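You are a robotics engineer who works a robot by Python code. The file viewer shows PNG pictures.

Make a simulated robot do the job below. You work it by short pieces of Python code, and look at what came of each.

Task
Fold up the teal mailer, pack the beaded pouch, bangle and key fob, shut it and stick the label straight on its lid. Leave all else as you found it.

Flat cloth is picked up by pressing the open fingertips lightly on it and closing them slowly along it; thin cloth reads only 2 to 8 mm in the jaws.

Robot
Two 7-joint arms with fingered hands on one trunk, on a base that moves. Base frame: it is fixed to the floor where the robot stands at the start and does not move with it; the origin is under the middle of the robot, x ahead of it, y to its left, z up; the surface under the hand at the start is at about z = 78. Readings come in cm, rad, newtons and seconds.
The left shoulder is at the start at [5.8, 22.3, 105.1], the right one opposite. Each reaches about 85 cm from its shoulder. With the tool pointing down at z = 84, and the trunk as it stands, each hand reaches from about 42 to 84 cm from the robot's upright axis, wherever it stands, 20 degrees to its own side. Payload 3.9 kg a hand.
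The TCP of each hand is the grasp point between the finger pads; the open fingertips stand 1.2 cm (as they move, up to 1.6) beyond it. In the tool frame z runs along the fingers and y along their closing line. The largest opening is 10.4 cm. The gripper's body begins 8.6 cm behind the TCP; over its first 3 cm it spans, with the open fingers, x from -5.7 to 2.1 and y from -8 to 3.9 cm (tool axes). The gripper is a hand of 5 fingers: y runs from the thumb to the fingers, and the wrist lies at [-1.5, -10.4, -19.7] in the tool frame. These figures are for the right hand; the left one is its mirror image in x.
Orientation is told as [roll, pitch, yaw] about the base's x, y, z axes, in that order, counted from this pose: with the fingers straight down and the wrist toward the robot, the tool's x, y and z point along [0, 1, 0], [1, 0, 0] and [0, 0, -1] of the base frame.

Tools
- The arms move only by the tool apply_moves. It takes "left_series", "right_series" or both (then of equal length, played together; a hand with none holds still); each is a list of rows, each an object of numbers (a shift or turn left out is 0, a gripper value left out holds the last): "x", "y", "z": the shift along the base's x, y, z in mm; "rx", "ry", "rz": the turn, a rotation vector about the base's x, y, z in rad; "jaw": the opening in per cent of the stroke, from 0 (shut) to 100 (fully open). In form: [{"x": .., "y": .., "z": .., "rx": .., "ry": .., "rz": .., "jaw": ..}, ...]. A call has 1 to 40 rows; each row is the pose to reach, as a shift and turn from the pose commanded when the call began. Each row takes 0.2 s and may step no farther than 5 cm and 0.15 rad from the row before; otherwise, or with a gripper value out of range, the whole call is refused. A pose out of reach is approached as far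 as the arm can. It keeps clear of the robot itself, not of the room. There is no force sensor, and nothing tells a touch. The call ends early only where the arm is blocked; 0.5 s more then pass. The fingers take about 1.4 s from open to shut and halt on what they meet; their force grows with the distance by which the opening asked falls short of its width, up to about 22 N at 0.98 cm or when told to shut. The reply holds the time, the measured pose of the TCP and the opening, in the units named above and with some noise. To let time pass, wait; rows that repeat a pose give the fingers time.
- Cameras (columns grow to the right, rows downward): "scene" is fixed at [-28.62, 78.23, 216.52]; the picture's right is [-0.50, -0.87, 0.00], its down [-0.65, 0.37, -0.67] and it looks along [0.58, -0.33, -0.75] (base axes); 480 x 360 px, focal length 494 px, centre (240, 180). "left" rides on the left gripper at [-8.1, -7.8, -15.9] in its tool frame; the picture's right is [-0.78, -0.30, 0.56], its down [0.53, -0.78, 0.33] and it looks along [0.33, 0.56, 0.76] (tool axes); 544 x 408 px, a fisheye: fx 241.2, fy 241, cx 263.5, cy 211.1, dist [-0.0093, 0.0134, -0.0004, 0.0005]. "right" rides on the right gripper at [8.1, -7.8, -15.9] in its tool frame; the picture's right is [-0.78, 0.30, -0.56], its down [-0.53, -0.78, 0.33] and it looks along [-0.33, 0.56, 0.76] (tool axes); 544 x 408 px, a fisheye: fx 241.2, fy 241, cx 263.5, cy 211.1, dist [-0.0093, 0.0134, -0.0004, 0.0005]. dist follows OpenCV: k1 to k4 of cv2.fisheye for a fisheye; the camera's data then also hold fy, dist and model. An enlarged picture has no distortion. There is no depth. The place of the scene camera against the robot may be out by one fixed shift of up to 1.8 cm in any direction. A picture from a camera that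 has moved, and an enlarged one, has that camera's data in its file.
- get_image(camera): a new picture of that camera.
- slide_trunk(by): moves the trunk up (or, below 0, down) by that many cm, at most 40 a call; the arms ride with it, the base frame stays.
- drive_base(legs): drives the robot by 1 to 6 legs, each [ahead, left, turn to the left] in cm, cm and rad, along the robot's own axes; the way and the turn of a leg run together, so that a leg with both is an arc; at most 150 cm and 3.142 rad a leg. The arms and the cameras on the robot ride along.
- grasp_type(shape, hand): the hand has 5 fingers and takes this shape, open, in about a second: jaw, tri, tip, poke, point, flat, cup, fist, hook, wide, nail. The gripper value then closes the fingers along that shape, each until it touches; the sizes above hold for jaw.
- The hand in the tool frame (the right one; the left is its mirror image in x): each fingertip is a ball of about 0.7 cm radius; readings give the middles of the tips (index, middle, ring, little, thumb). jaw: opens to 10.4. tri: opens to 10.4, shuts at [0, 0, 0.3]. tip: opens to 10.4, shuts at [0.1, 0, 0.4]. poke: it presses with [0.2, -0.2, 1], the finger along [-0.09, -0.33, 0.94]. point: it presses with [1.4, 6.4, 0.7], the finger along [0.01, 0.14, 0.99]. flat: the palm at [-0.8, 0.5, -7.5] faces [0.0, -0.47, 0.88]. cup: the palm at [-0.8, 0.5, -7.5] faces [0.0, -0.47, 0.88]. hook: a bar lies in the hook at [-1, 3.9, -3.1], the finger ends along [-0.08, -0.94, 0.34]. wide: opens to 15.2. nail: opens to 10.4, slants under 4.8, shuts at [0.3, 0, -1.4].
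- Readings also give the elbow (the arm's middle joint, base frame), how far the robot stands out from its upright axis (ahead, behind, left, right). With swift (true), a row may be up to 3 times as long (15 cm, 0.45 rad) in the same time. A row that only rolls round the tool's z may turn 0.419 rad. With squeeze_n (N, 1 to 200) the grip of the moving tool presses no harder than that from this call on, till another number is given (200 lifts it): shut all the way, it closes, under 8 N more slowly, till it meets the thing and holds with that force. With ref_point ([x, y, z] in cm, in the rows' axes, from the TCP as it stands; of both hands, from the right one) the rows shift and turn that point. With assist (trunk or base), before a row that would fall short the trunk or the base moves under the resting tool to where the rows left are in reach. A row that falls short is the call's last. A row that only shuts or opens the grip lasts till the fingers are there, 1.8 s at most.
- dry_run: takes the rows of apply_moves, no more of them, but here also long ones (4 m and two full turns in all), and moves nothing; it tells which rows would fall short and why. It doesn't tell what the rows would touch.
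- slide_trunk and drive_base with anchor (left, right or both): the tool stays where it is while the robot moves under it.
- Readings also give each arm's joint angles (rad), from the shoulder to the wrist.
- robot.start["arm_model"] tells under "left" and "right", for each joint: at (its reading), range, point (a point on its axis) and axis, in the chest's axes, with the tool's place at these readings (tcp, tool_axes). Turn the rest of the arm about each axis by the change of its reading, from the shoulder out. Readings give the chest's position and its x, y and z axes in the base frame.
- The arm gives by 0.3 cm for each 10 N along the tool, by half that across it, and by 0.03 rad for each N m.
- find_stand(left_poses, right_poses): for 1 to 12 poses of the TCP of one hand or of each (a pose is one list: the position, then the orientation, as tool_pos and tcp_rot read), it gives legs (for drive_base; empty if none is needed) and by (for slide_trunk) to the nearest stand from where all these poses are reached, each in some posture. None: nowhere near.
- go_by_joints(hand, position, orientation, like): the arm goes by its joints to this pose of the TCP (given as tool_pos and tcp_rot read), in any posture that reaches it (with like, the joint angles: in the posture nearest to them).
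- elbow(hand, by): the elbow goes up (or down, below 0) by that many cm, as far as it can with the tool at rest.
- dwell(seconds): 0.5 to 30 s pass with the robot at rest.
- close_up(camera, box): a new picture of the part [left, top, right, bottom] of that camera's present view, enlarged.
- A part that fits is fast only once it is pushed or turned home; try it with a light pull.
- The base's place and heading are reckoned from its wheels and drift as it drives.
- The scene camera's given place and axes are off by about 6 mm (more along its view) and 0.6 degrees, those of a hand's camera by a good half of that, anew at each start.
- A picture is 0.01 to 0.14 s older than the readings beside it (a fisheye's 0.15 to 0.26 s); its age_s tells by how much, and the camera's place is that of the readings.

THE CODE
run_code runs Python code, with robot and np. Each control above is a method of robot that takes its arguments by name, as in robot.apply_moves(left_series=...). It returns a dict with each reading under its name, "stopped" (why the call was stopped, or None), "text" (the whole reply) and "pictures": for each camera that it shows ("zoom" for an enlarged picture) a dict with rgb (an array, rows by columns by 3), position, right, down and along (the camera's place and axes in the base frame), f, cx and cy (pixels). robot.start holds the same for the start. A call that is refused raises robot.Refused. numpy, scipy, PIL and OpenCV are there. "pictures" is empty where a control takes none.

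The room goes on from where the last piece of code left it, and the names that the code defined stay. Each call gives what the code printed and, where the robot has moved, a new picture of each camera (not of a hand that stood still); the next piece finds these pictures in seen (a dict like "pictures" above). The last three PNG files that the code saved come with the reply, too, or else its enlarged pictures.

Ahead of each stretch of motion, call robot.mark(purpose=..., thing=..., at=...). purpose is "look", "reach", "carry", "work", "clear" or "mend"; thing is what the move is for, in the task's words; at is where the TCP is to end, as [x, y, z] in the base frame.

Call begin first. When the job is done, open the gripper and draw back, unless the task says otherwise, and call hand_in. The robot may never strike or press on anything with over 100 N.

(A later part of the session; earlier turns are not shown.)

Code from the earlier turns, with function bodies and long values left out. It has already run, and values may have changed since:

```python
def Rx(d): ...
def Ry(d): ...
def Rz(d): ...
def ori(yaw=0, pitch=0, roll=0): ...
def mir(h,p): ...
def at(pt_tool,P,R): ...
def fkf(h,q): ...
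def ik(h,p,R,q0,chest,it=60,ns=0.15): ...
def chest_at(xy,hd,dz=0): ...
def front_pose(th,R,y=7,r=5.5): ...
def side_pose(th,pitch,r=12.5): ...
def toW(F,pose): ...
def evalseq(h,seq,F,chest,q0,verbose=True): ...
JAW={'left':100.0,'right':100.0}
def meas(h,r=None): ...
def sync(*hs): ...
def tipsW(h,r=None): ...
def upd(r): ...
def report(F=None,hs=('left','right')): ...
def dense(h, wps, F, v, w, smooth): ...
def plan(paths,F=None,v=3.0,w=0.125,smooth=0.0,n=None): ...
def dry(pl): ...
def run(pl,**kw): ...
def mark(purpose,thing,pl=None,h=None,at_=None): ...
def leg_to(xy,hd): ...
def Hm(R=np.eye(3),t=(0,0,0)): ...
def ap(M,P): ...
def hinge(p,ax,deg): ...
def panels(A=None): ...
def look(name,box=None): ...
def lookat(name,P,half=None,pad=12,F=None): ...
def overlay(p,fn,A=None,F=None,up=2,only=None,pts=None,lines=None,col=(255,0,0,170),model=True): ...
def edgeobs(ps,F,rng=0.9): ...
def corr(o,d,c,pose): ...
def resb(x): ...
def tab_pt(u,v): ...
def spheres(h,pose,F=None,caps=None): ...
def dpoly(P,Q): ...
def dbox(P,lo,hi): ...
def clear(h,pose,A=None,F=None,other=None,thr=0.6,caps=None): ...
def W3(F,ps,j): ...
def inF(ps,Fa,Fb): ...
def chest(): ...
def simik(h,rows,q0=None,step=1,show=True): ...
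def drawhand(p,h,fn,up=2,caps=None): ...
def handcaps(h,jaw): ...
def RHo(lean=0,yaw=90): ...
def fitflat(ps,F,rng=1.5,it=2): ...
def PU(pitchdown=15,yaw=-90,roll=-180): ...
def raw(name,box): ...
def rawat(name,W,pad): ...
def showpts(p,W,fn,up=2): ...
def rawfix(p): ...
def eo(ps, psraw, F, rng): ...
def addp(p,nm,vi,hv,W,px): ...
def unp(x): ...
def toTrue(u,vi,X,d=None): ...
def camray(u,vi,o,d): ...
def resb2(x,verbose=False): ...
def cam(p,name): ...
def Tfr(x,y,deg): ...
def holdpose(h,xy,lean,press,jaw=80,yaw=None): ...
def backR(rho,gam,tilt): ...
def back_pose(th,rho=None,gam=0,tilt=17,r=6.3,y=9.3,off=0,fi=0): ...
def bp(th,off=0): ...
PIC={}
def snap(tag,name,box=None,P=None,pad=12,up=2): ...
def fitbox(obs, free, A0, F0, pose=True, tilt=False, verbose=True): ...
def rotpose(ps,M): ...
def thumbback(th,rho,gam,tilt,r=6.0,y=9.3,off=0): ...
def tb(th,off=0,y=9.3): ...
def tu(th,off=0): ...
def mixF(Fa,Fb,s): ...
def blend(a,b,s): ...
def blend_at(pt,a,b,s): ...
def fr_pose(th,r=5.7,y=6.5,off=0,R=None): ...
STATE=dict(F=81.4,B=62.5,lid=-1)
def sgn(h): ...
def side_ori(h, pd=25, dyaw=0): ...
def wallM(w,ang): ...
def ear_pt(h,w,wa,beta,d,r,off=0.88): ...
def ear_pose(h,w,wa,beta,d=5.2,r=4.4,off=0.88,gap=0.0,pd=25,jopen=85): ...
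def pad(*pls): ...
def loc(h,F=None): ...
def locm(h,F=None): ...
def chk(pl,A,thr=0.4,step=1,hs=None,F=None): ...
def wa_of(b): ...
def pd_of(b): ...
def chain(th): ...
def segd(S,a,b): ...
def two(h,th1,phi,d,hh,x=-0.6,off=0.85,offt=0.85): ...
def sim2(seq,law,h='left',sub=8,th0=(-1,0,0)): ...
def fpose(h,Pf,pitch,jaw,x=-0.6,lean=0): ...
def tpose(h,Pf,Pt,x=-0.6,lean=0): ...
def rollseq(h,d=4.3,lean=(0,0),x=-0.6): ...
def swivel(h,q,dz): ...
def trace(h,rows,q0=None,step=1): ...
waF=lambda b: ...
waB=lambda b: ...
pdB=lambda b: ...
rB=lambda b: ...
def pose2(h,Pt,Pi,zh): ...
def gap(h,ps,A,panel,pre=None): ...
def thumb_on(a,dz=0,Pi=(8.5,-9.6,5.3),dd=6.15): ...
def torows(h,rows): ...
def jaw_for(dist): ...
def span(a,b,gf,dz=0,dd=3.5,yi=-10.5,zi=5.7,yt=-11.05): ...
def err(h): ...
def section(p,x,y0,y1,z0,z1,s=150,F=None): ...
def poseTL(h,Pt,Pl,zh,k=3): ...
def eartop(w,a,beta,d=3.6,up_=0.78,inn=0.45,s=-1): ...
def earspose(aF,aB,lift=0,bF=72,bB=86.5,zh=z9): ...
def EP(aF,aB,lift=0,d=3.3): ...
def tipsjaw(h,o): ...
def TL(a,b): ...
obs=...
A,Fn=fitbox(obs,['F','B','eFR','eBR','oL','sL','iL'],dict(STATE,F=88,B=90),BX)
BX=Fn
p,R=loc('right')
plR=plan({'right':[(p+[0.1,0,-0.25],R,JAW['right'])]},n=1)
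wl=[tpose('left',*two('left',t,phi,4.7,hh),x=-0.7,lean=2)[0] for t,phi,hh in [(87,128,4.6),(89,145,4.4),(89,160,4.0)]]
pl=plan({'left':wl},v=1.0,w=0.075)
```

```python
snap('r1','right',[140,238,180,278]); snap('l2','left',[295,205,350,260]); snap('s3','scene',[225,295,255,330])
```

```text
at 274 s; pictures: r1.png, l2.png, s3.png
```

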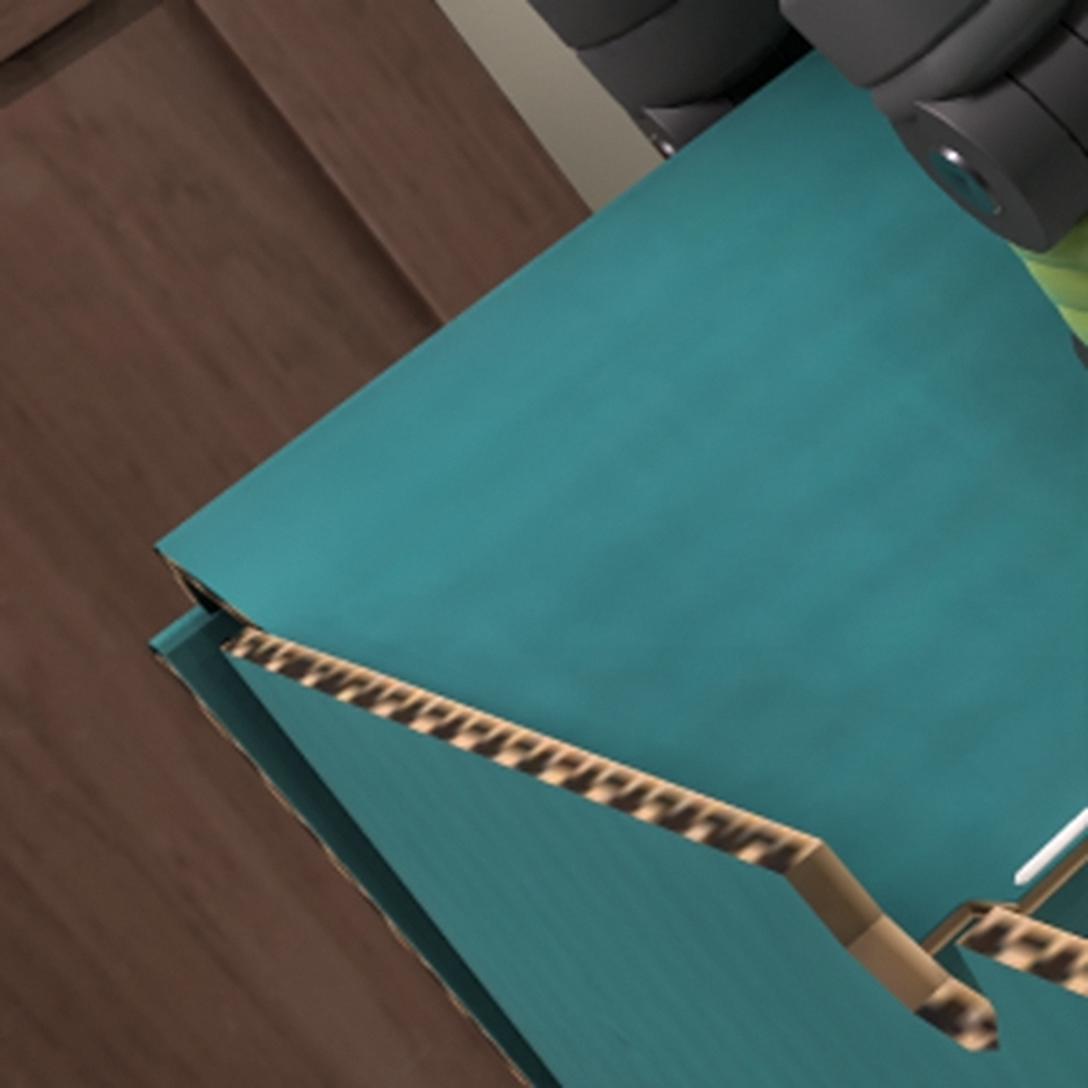

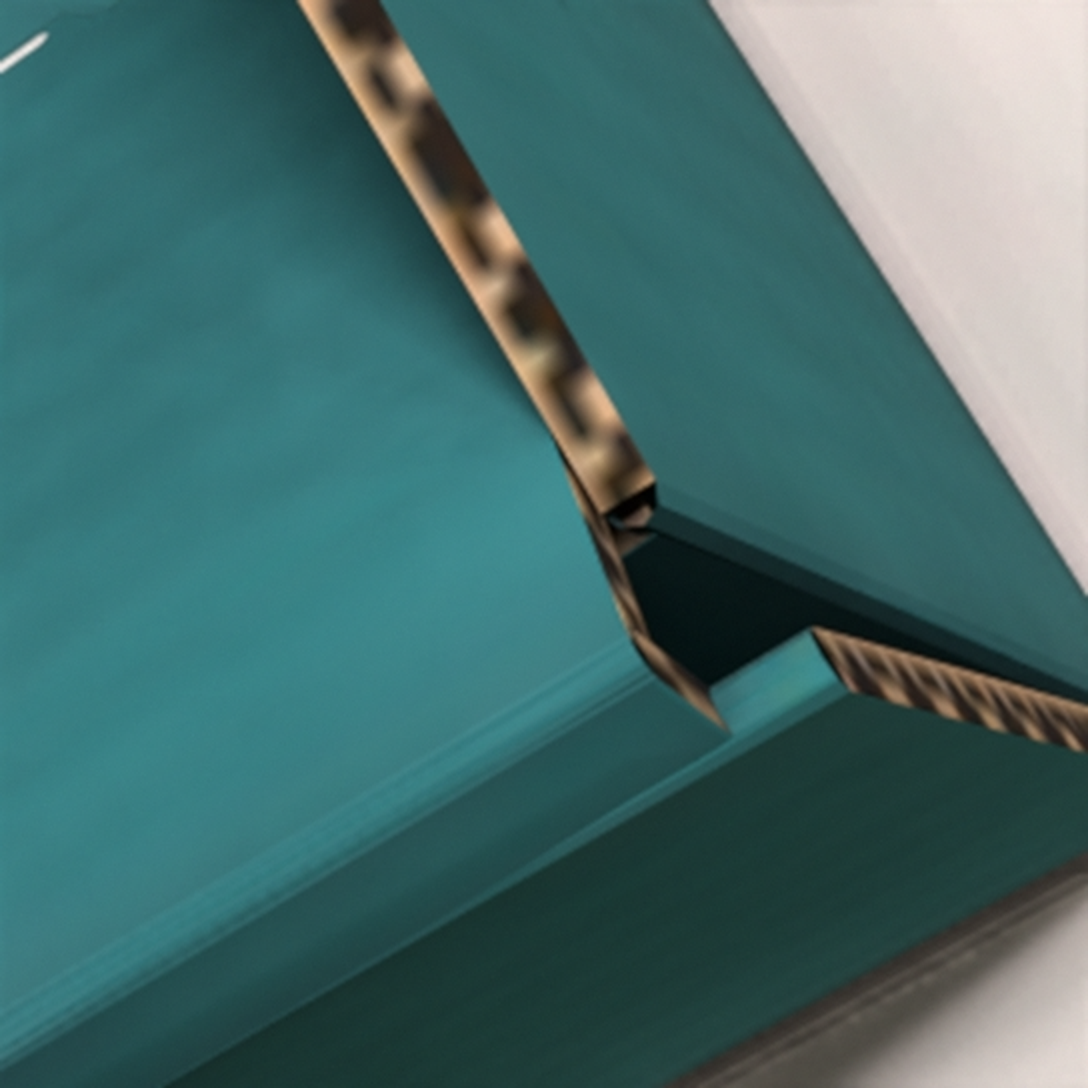

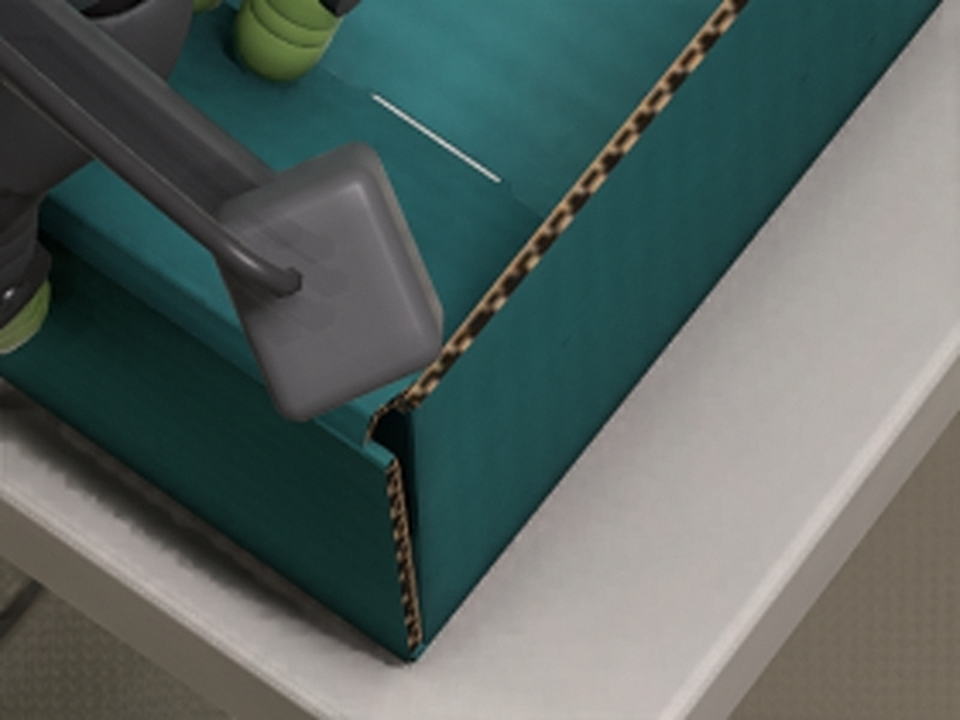

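```python
r=robot.get_image(camera='scene'); print([k for k in r.keys()][:40])
snap('s2','scene',[195,215,315,345]); snap('l1','left',[150,90,400,340]); snap('r0','right',[120,150,380,380])
overlay(PIC['s2'],'o0.png',STATE); overlay(PIC['l1'],'o1.png',STATE); overlay(PIC['r0'],'o2.png',STATE)
```

```text
['stopped', 'text', 'taken', 'pictures']
at 278 s; pictures: o0.png, o1.png, o2.png
```

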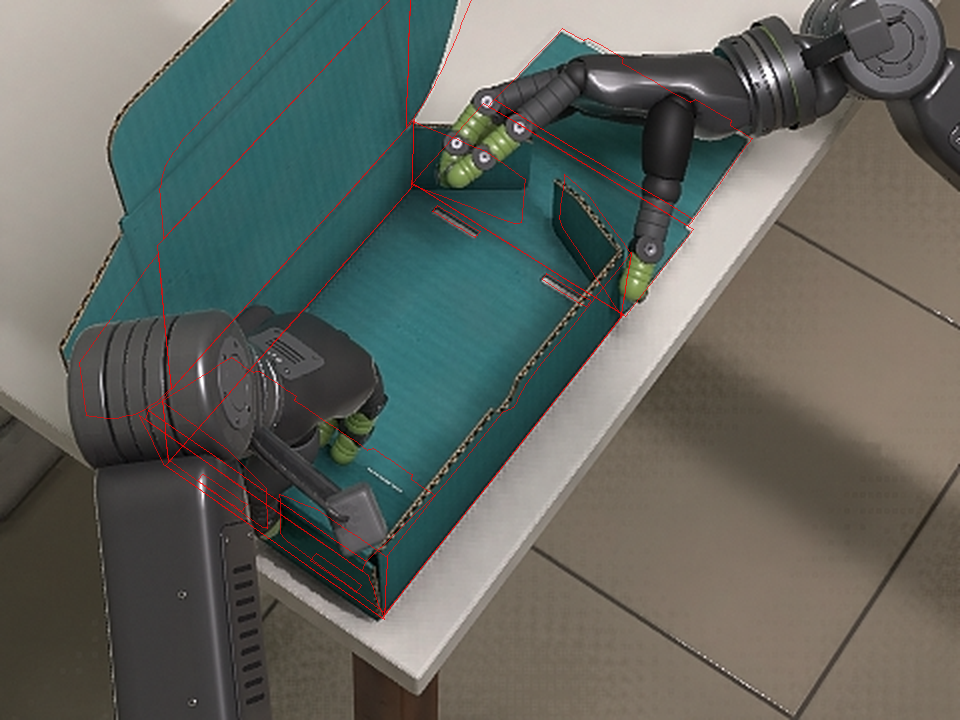

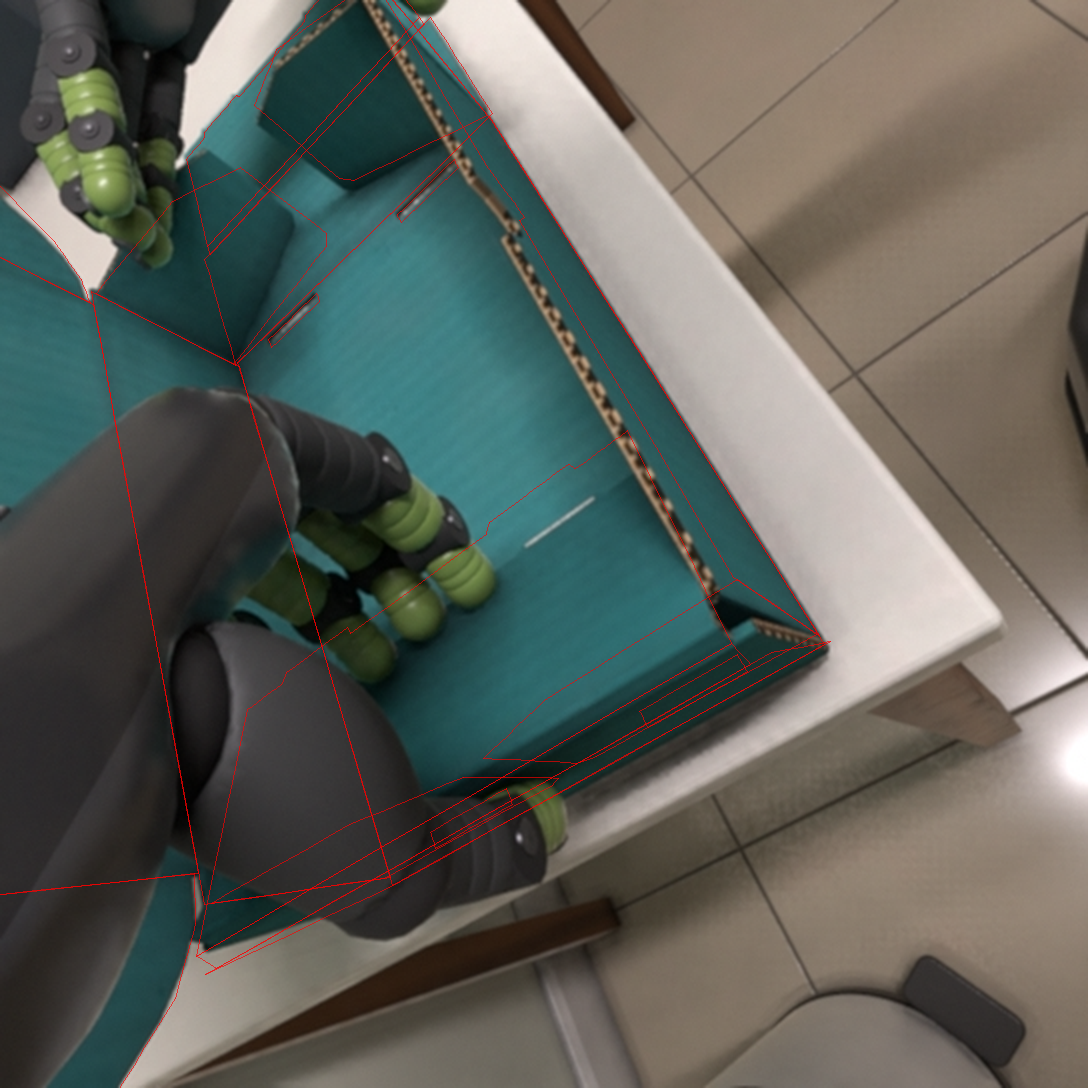

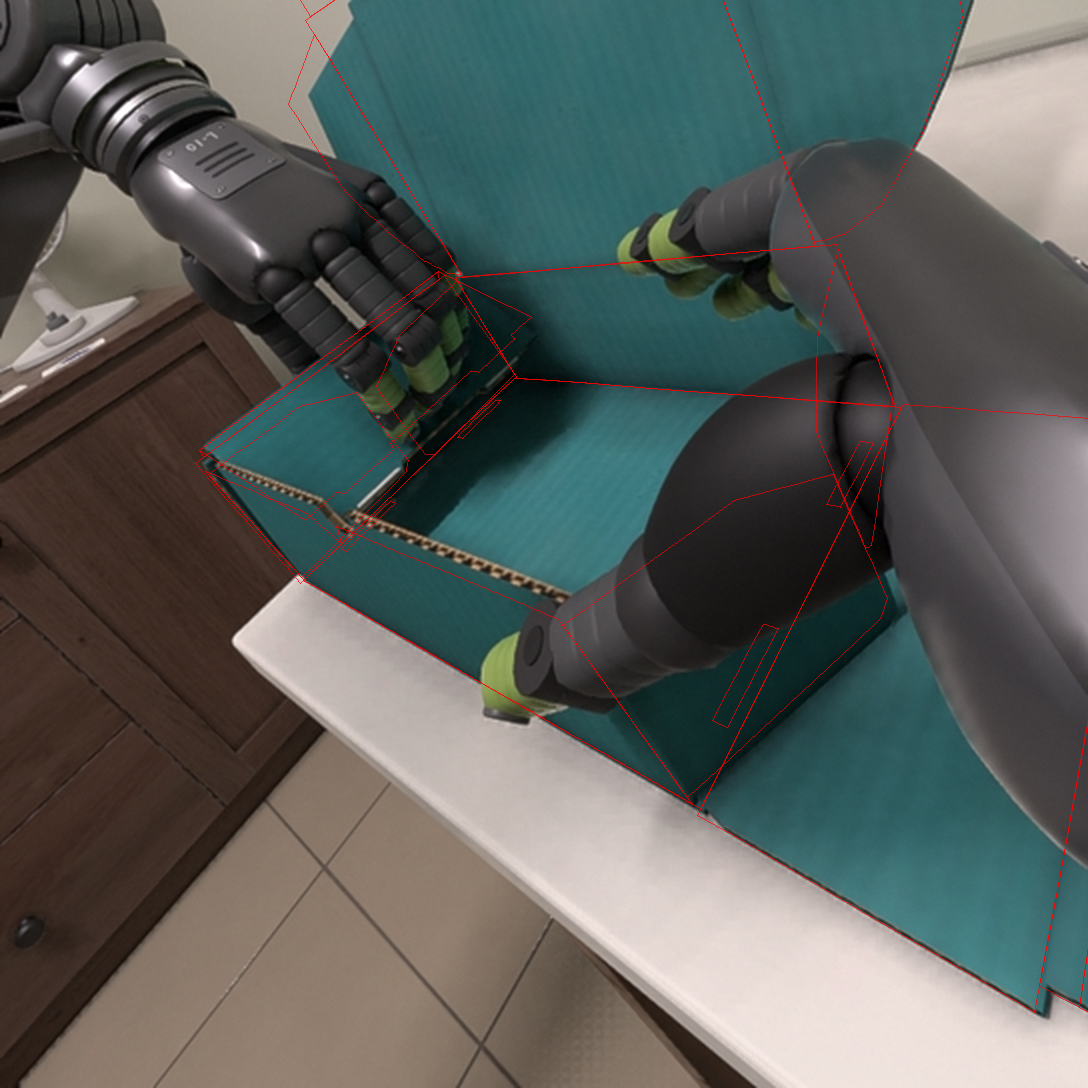

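```python
obs=[('r0','F',2,217,465),('r0','F',(2,6),560,594),('r0','F',0,700,806),('r0','F',1,302,578),('r0','dL',5,309,95),('r0','B',(0,1),650,386),('r0','iL',0,203,449),('r0','oR',3,1048,1017),
 ('l1','F',2,714,598),('l1','F',(2,6),400,50),('l1','eFR',3,259,122),('l1','eBR',3,203,152),('l1','eBR',2,295,215),('l1','oL',3,757,622),('l1','oL',0,828,648),('l1','oL',2,204,948),('l1','B',3,90,294),
 ('s2','lid',2,120,220),('s2','dL',5,62,347),('s2','B',3,414,123),('s2','F',6,622,250),('s2','F',2,381,549),('s2','oL',0,381,617),('s2','iR',2,562,32),('s2','iL',11,414,500)]
A,Fn=fitbox(obs,['F','B','lid','eFR','eBR','oL','sL','iL'],dict(STATE,F=91,eBR=55,oL=83,iL=92),BX)
print(clear('left',(*meas('left'),43),A,Fn,thr=2.5))
print(clear('right',(*meas('right'),92),A,Fn,thr=1.5))
snap('s3','scene',[240,215,295,275]); overlay(PIC['s3'],'o0.png',A,Fn)
snap('l2','left',[120,230,240,350]); overlay(PIC['l2'],'o1.png',A,Fn)
snap('r1','right',[170,150,270,250]); overlay(PIC['r1'],'o2.png',A,Fn)
```

```text
r0 F 2 0.12;  r0 F (2, 6) 0.02;  r0 F 0 0.21;  r0 F 1 0.25;  r0 dL 5 0.17;  r0 B (0, 1) 0.06;  r0 iL 0 0.11;  r0 oR 3 0.24;  l1 F 2 0.09;  l1 F (2, 6) 0.07;  l1 eFR 3 0.13;  l1 eBR 3 0.14;  l1 eBR 2 0.14;  l1 oL 3 0.16;  l1 oL 0 0.08;  l1 oL 2 0.18;  l1 B 3 0.07;  s2 lid 2 0.55;  s2 dL 5 0.33;  s2 B 3 0.18;  s2 F 6 0.12;  s2 F 2 0.13;  s2 oL 0 0.16;  s2 iR 2 0.2;  s2 iL 11 0.83;
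pose in T [ 11.01 -13.12  -0.05] -0.9 tilt [ 0. -0.] {'F': np.float64(91.3), 'B': np.float64(91.8), 'lid': np.float64(-7.6), 'eFR': np.float64(65.8), 'eBR': np.float64(53.8), 'oL': np.float64(84.8), 'sL': np.float64(-51.6), 'iL': np.float64(178.2)}
['eFL:td 0.6', 'eBL:td 1.2', 'oL:td -0.1', 'sL:t1 -0.5', 'iL:t1 -0.5']
['F:td 0.2', 'eFR:td 0.2', 'eBR:f3m -0.0']
at 282 s; pictures: o1.png, r1.png, o2.png
```

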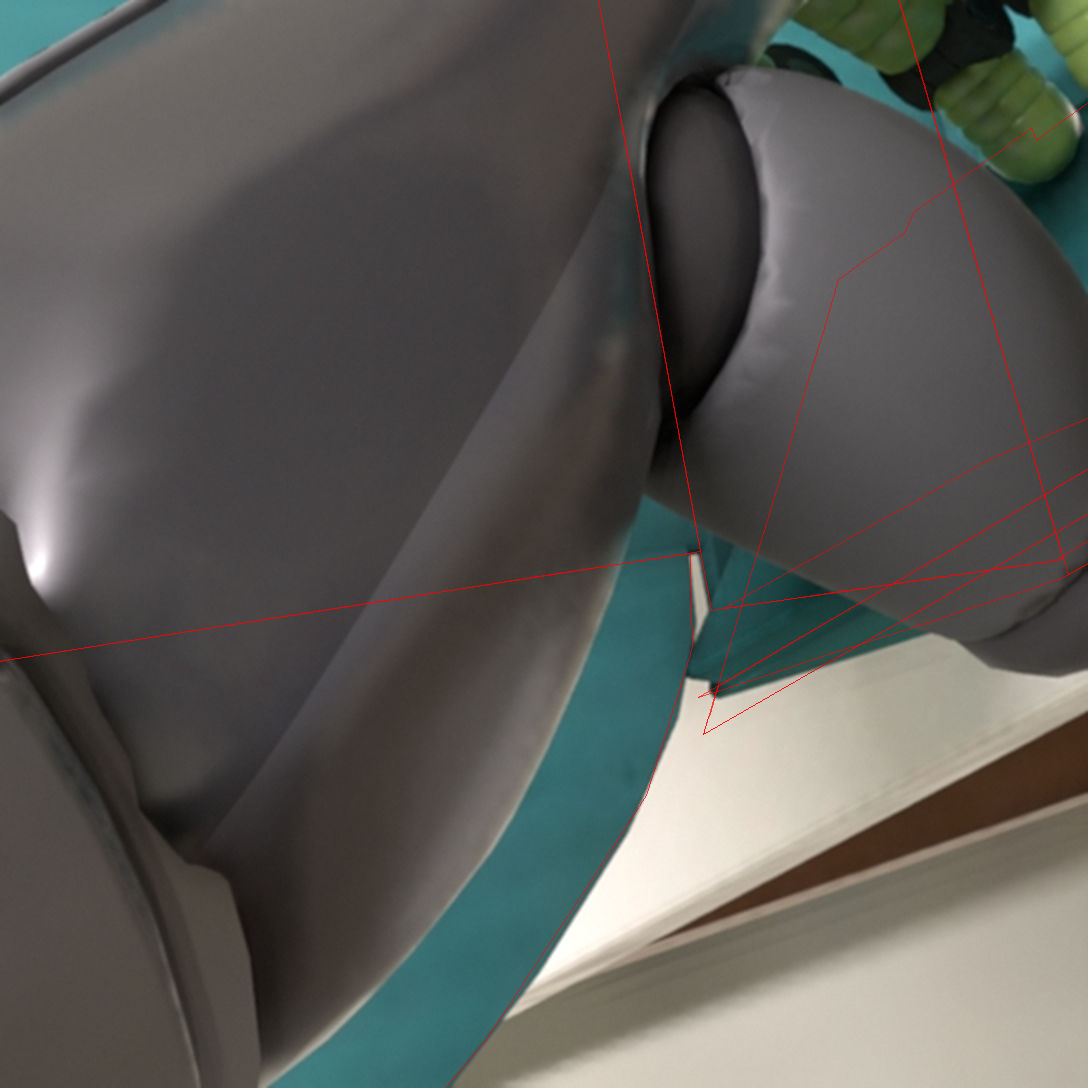

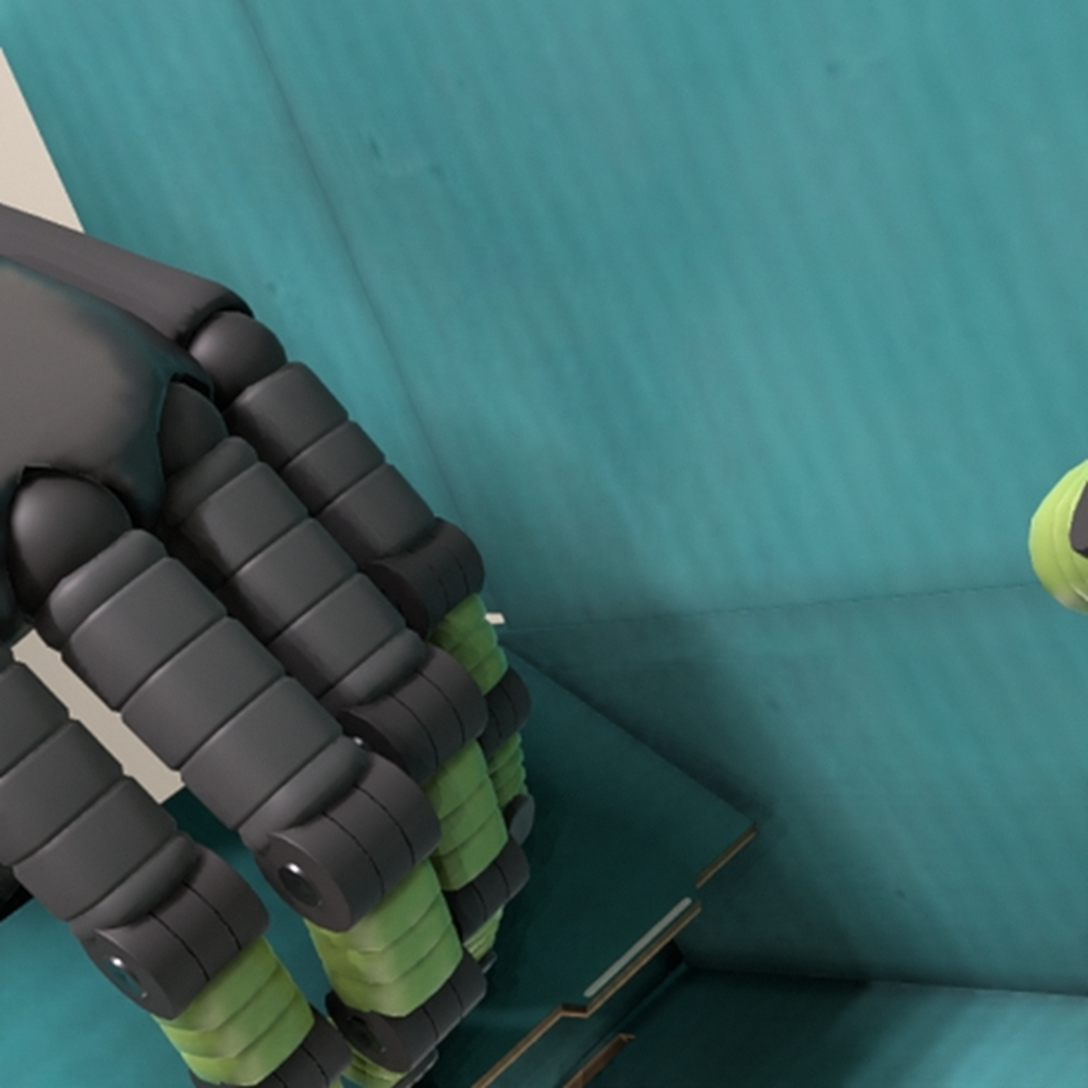

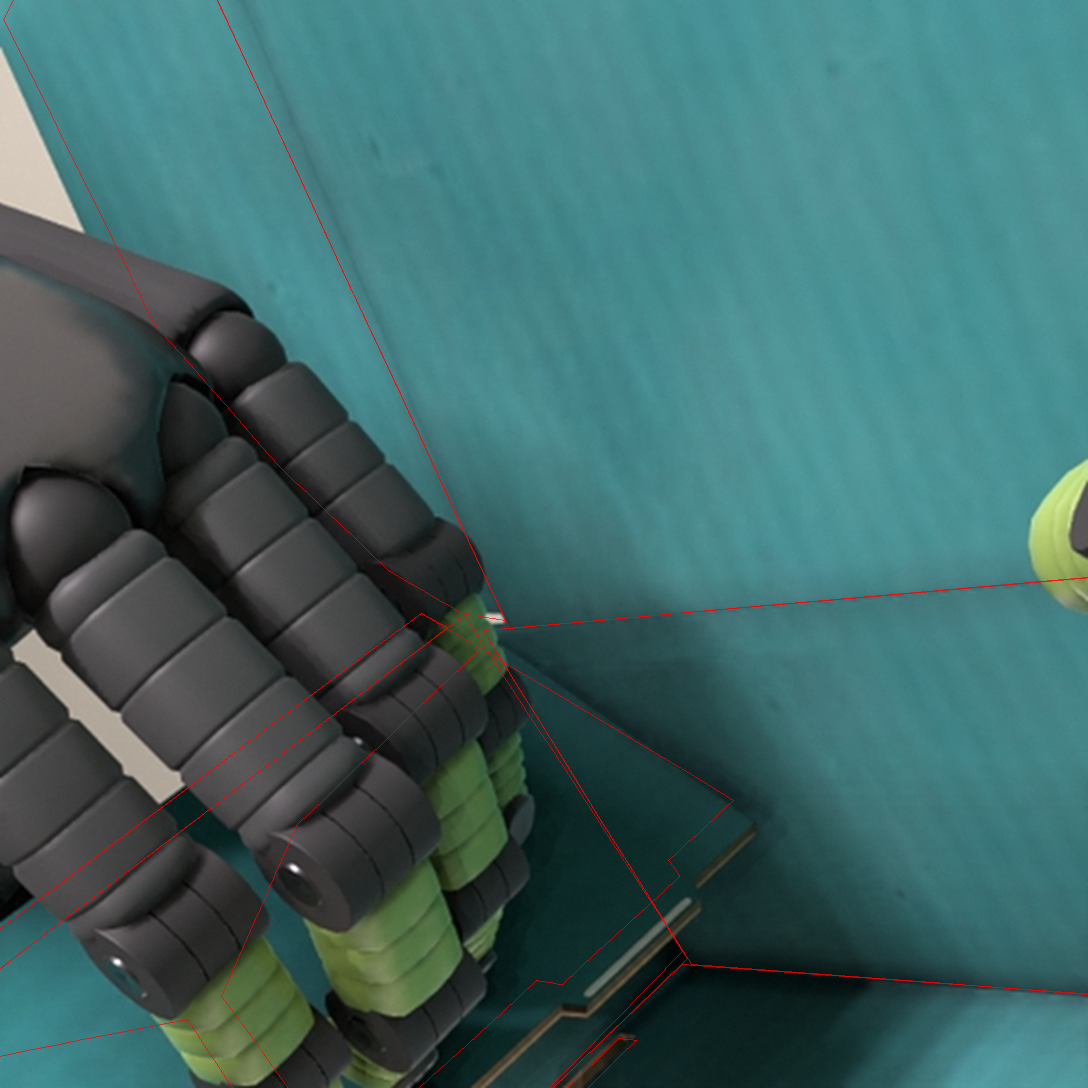

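```python
BX=Fn; STATE.update(A); STATE.update(sL=40,iL=98,oL=84.5)
As=dict(STATE,B=89,lid=-3)
for Pt in [(0.4,-13.6,0.92),(0.4,-17.4,0.92),(1.5,-17.6,0.92),(-0.5,-17,0.92)]:
  for zh in [(0,0.8,-0.6),(0,0.7,-0.7),(0,0.9,-0.45)]:
    ps=pose2('right',Pt,(8.45,-9.6,4.6),zh)
    print(Pt,zh,round(ps[2]),(ps[0]+ps[1]@np.array([-1.5,-10.4,-19.7])).round(1),clear('right',W3(BX,ps[:2],ps[2]),As,thr=0.9))
```

```text
(0.4, -13.6, 0.92) (0, 0.8, -0.6) 79 [ -2.1 -31.7  10.7] ['table:td 0.1', 'B:f0m -0.2', 'lid:f0m 0.6', 'eFR:td 0.5', 'eBR:f0m -0.2', 'dR:f0p -0.1', 'oR:td -0.1']
(0.4, -13.6, 0.92) (0, 0.7, -0.7) 79 [ -3.4 -30.5  12.3] ['table:td 0.1', 'B:f0m -0.4', 'lid:f0m 0.3', 'eFR:t1 0.4', 'eBR:f0m -0.4', 'dR:f0p -0.5', 'oR:td -0.1']
(0.4, -13.6, 0.92) (0, 0.9, -0.45) 79 [ -0.5 -32.9   8.4] ['table:td 0.1', 'B:f0d -0.0', 'eFR:td 0.6', 'eBR:f0m 0.1', 'dR:f0p 0.6', 'oR:td -0.1']
(0.4, -17.4, 0.92) (0, 0.8, -0.6) 99 [  3.  -33.2  13.6] ['table:td 0.1', 'B:f0m -0.2', 'lid:f0m 0.6', 'eBR:f0m -0.2', 'dR:f0p -0.2', 'oR:td -0.1', 'sR:td 0.8']
(0.4, -17.4, 0.92) (0, 0.7, -0.7) 99 [  1.5 -32.3  14.9] ['table:td 0.1', 'B:f0m -0.4', 'lid:f0m 0.3', 'eBR:f0m -0.4', 'dR:f0p -0.7', 'oR:td -0.1', 'sR:td 0.8']
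(0.4, -17.4, 0.92) (0, 0.9, -0.45) 99 [  4.9 -34.2  11.7] ['table:td 0.1', 'B:f0d -0.0', 'eBR:f0m 0.1', 'dR:f0p 0.4', 'oR:td -0.1', 'sR:td 0.8']
(1.5, -17.6, 0.92) (0, 0.8, -0.6) 94 [  4.3 -33.1  14.1] ['table:td 0.1', 'B:f0m -0.1', 'lid:f0m 0.5', 'eBR:f0m -0.1', 'dR:f0p -0.3', 'oR:td -0.1', 'sR:td 0.6']
(1.5, -17.6, 0.92) (0, 0.7, -0.7) 94 [  2.8 -32.3  15.1] ['table:td 0.1', 'B:f0m -0.3', 'lid:f0m 0.3', 'eBR:f0m -0.3', 'dR:f0p -0.8', 'oR:td -0.1', 'sR:td 0.6']
(1.5, -17.6, 0.92) (0, 0.9, -0.45) 94 [  6.2 -34.   12.4] ['table:td 0.1', 'B:f0d -0.0', 'lid:f0m 0.8', 'eBR:f0m 0.2', 'dR:f0p 0.4', 'oR:td -0.1', 'sR:td 0.6']
(-0.5, -17, 0.92) (0, 0.8, -0.6) 103 [  1.6 -33.1  13.1] ['table:td 0.1', 'B:f0m -0.3', 'lid:f0m 0.6', 'eBR:f0m -0.3', 'dR:f0p -0.1', 'oR:td -0.1']
(-0.5, -17, 0.92) (0, 0.7, -0.7) 103 [  0.2 -32.1  14.5] ['table:td 0.1', 'B:f0m -0.5', 'lid:f0m 0.4', 'eBR:f0m -0.5', 'dR:f0p -0.4', 'oR:td -0.1']
(-0.5, -17, 0.92) (0, 0.9, -0.45) 103 [  3.4 -34.2  11. ] ['table:td 0.1', 'B:f0m -0.1', 'eBR:f0m -0.0', 'dR:f0p 0.5', 'oR:td -0.1']
at 282 s; pictures: none, as the robot has not moved
```

```python
J2=pose2('right',(0.4,-17.2,0.92),(8.55,-9.7,4.4),(0,0.92,-0.4))
p,R=loc('right'); j=JAW['right']
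def sh(ps,d,j=None): return (ps[0]+np.array(d,float),ps[1],ps[2] if j is None else j)
Rm=blend((p,R),J2,0.45)[1]
ws=[(p+[-0.2,-1.0,1.5],R,j+5),(p+[1.0,-8.0,1.6],Rm,j+3),sh(J2,(0.6,-7.0,2.2)),sh(J2,(0.6,-2.5,0.9)),sh(J2,(0.2,-0.3,0.4)),sh(J2,(0,0,-0.5))]
pl=plan({'right':ws},v=2.6,w=0.12,smooth=0.5); print(len(pl['right']))
chk(pl,STATE,thr=0.6)
print(dry(pl)['text'][:200])
```

```text
12
0 right ['F:td 0.5', 'eFR:td 0.5', 'eBR:f3m 0.3']
10 right ['table:td 0.4', 'B:f0d 0.5', 'oR:td 0.2', 'sR:td 0.6']
11 right ['table:td -0.4', 'B:f0d 0.3', 'eBR:f0m 0.5', 'oR:td -0.6', 'sR:td 0.5']
dry 12 every row is in reach
right fingertips at the last pose, as now bent (base frame): [[52.2, 34.5, 81.9], [53.4, 34.6, 80.7], [54.9, 34.3, 79.7], [56.9, 33.1, 79.7], [47.9, 24.4, 78.6]]
every row is in reach
right fingertips at the last pose, as now bent (base frame): [[52.2, 34.5, 81.9], [53.4, 34.6, 80.7], [54.9, 34.3, 79.7], [56.9, 33.1, 79.7], [47.9, 24.4, 78.6]]
at 285 s; pictures: scene
```

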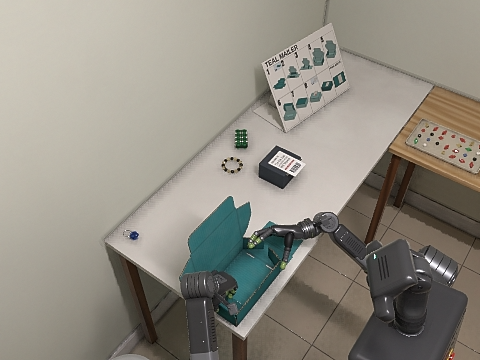

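```python
pm,Rm_=locm('left'); pc_,Rc_=loc('left')
tgt=(pm+np.array([0,0.25,-0.3]),blend((pm,Rm_),(pc_,Rc_),0.3)[1],JAW['left'])
plL=plan({'left':[tgt]},n=2)
mark('mend','teal mailer left inner wall',plL); r=run(plL)
mark('reach','teal mailer (hold it down)',pl)
r=run(pl,squeeze_n=200); report()
snap('s2','scene',[195,215,315,345]); overlay(PIC['s2'],'o0.png',STATE)
snap('l1','left',[150,90,400,340]); snap('r0','right')
```

```text
t 289.2 stopped None
left tcp [-0.93  9.65  5.33] err [ 0.18 -0.39  0.33] [-0.019 -0.005 -0.004] open 4.46 jaw q [ 1.18  0.44 -0.75  1.61  1.37 -1.63 -0.69] elbow [-20.  37.  12.]
   tips [[-1.39, 6.8, 4.64], [0.14, 6.8, 4.86], [1.86, 7.1, 5.25], [3.26, 6.85, 6.53], [-0.92, 12.7, 5.3]]
right tcp [  4.7  -13.82   2.53] err [-0.06 -0.11  0.43] [-0.007  0.001 -0.005] open 10.25 wide q [ 0.88  0.41 -0.18  1.14  1.65 -1.51 -0.38] elbow [-25. -33.   5.]
   tips [[8.29, -9.86, 4.17], [9.49, -10.29, 2.97], [10.56, -11.16, 2.02], [11.98, -13.19, 1.96], [0.07, -17.16, 1.11]]
at 289 s; pictures: scene, right, o0.png, l1.png, r0.png
```

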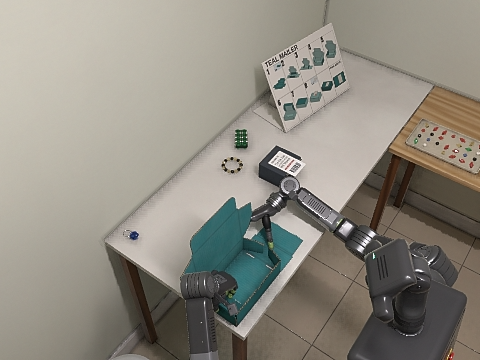

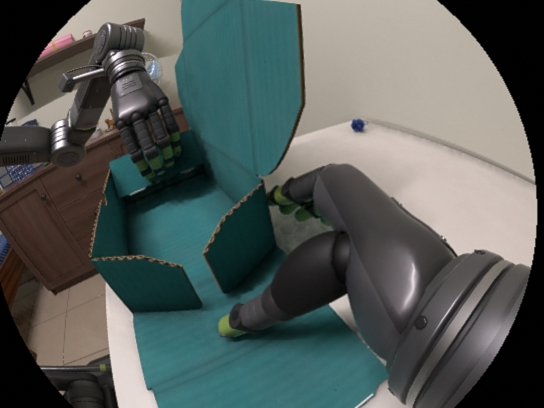

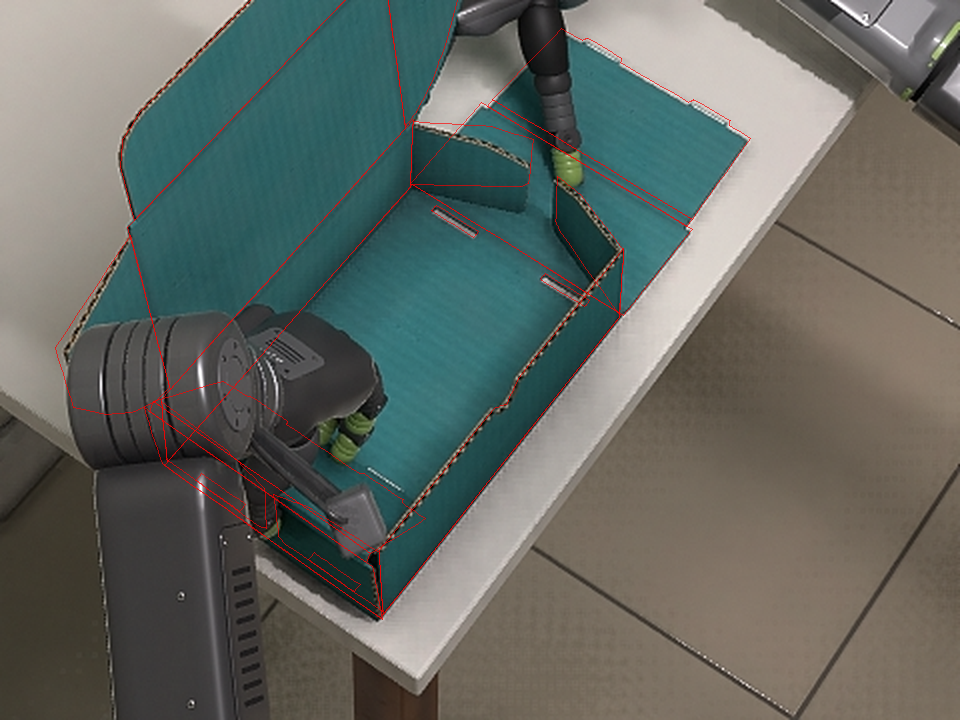

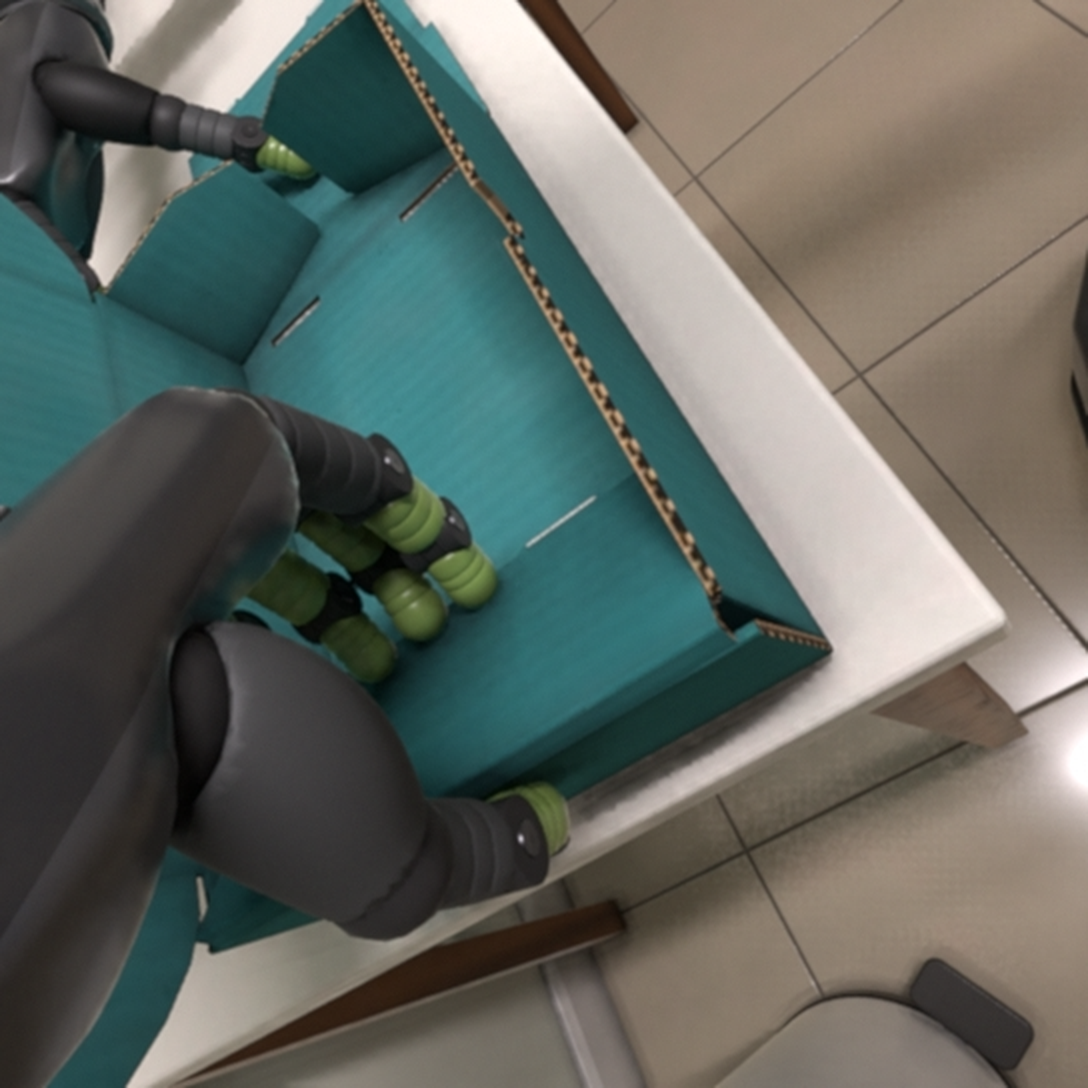

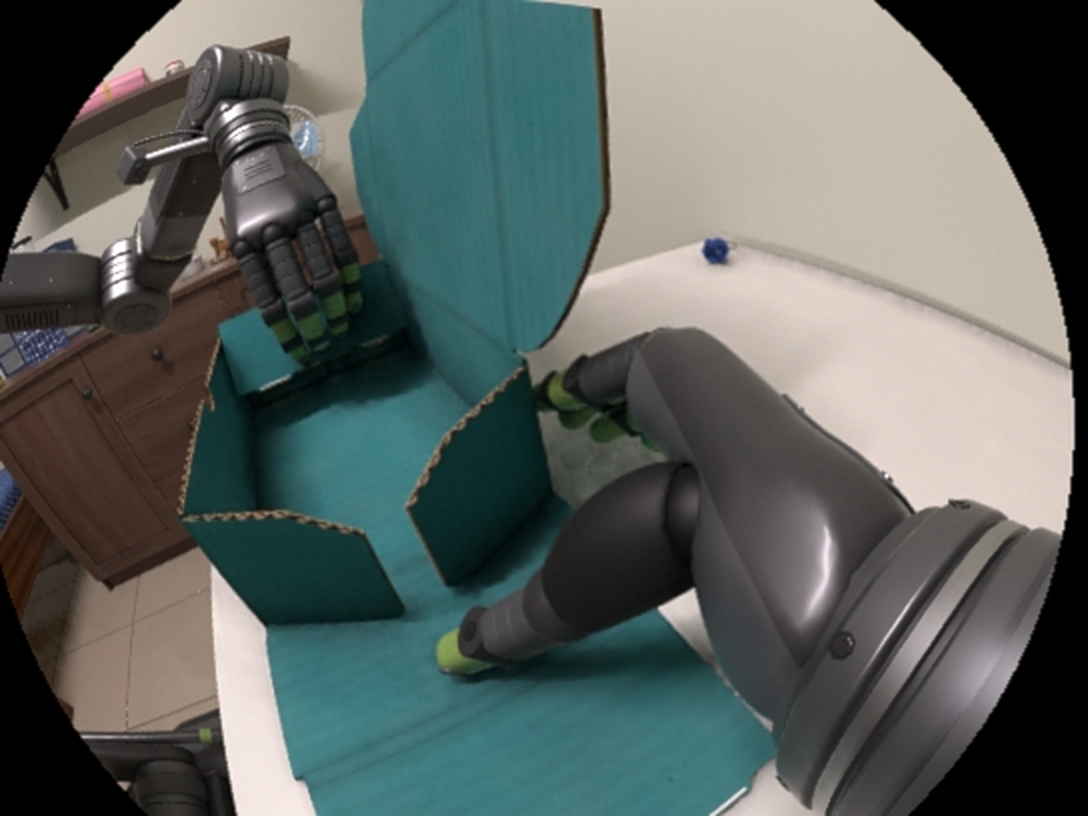

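```python
def two2(th1,th2,phi,d,hh,off=0.8,offt=0.62):
    C=chain([th1,th2,phi-th2]); a=np.radians(th1+phi); t=np.radians(th1)
    Pf=C[2]+d*np.array([np.cos(a),np.sin(a)])+off*np.array([np.sin(a),-np.cos(a)])
    Pt=C[0]+hh*np.array([np.cos(t),np.sin(t)])+offt*np.array([np.sin(t),-np.cos(t)])
    return Pf,Pt
psA,pi=tpose('left',*two2(90.4,50,127,4.9,4.9),x=-0.75,lean=2); print(two2(90.4,50,127,4.9,4.9),pi,psA[2])
pl=plan({'left':[psA]},n=4)
for q in pl['left']: pass
pl['left']=[(p,R,max(j,psA[2])) for p,R,j in pl['left']]
mark('mend','teal mailer left outer wall',pl)
r=run(pl,squeeze_n=200); report()
snap('s2','scene',[215,280,265,335]); overlay(PIC['s2'],'o0.png',dict(STATE,oL=90,sL=50,iL=77))
snap('l1','left',[200,130,400,330]); snap('r0','right',[90,110,230,250])
```

```text
(array([6.658, 5.442]), array([12.136,  5.004])) 6.130166528871204 38.599234894207726
t 290.6 stopped None
left tcp [-0.95  9.62  5.47] err [ 0.06  0.23 -0.05] [ 0.01  -0.002  0.005] open 4.28 jaw q [ 1.09  0.46 -0.65  1.61  1.46 -1.54 -0.76] elbow [-22.  37.  10.]
   tips [[-1.47, 6.93, 5.34], [0.21, 6.9, 5.47], [1.87, 7.13, 5.82], [3.28, 7.13, 7.1], [-0.97, 12.62, 4.89]]
right tcp [  4.65 -13.8    2.69] err [-0.1  -0.09  0.59] [-0.013  0.009 -0.006] open 9.64 wide q [ 0.88  0.42 -0.18  1.15  1.64 -1.51 -0.37] elbow [-25. -34.   5.]
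   tips [[8.26, -9.84, 4.28], [9.45, -10.27, 3.07], [10.51, -11.14, 2.12], [11.93, -13.18, 2.05], [-0.01, -17.37, 1.17]]
at 291 s; pictures: scene, right, left, o0.png, l1.png, r0.png
```

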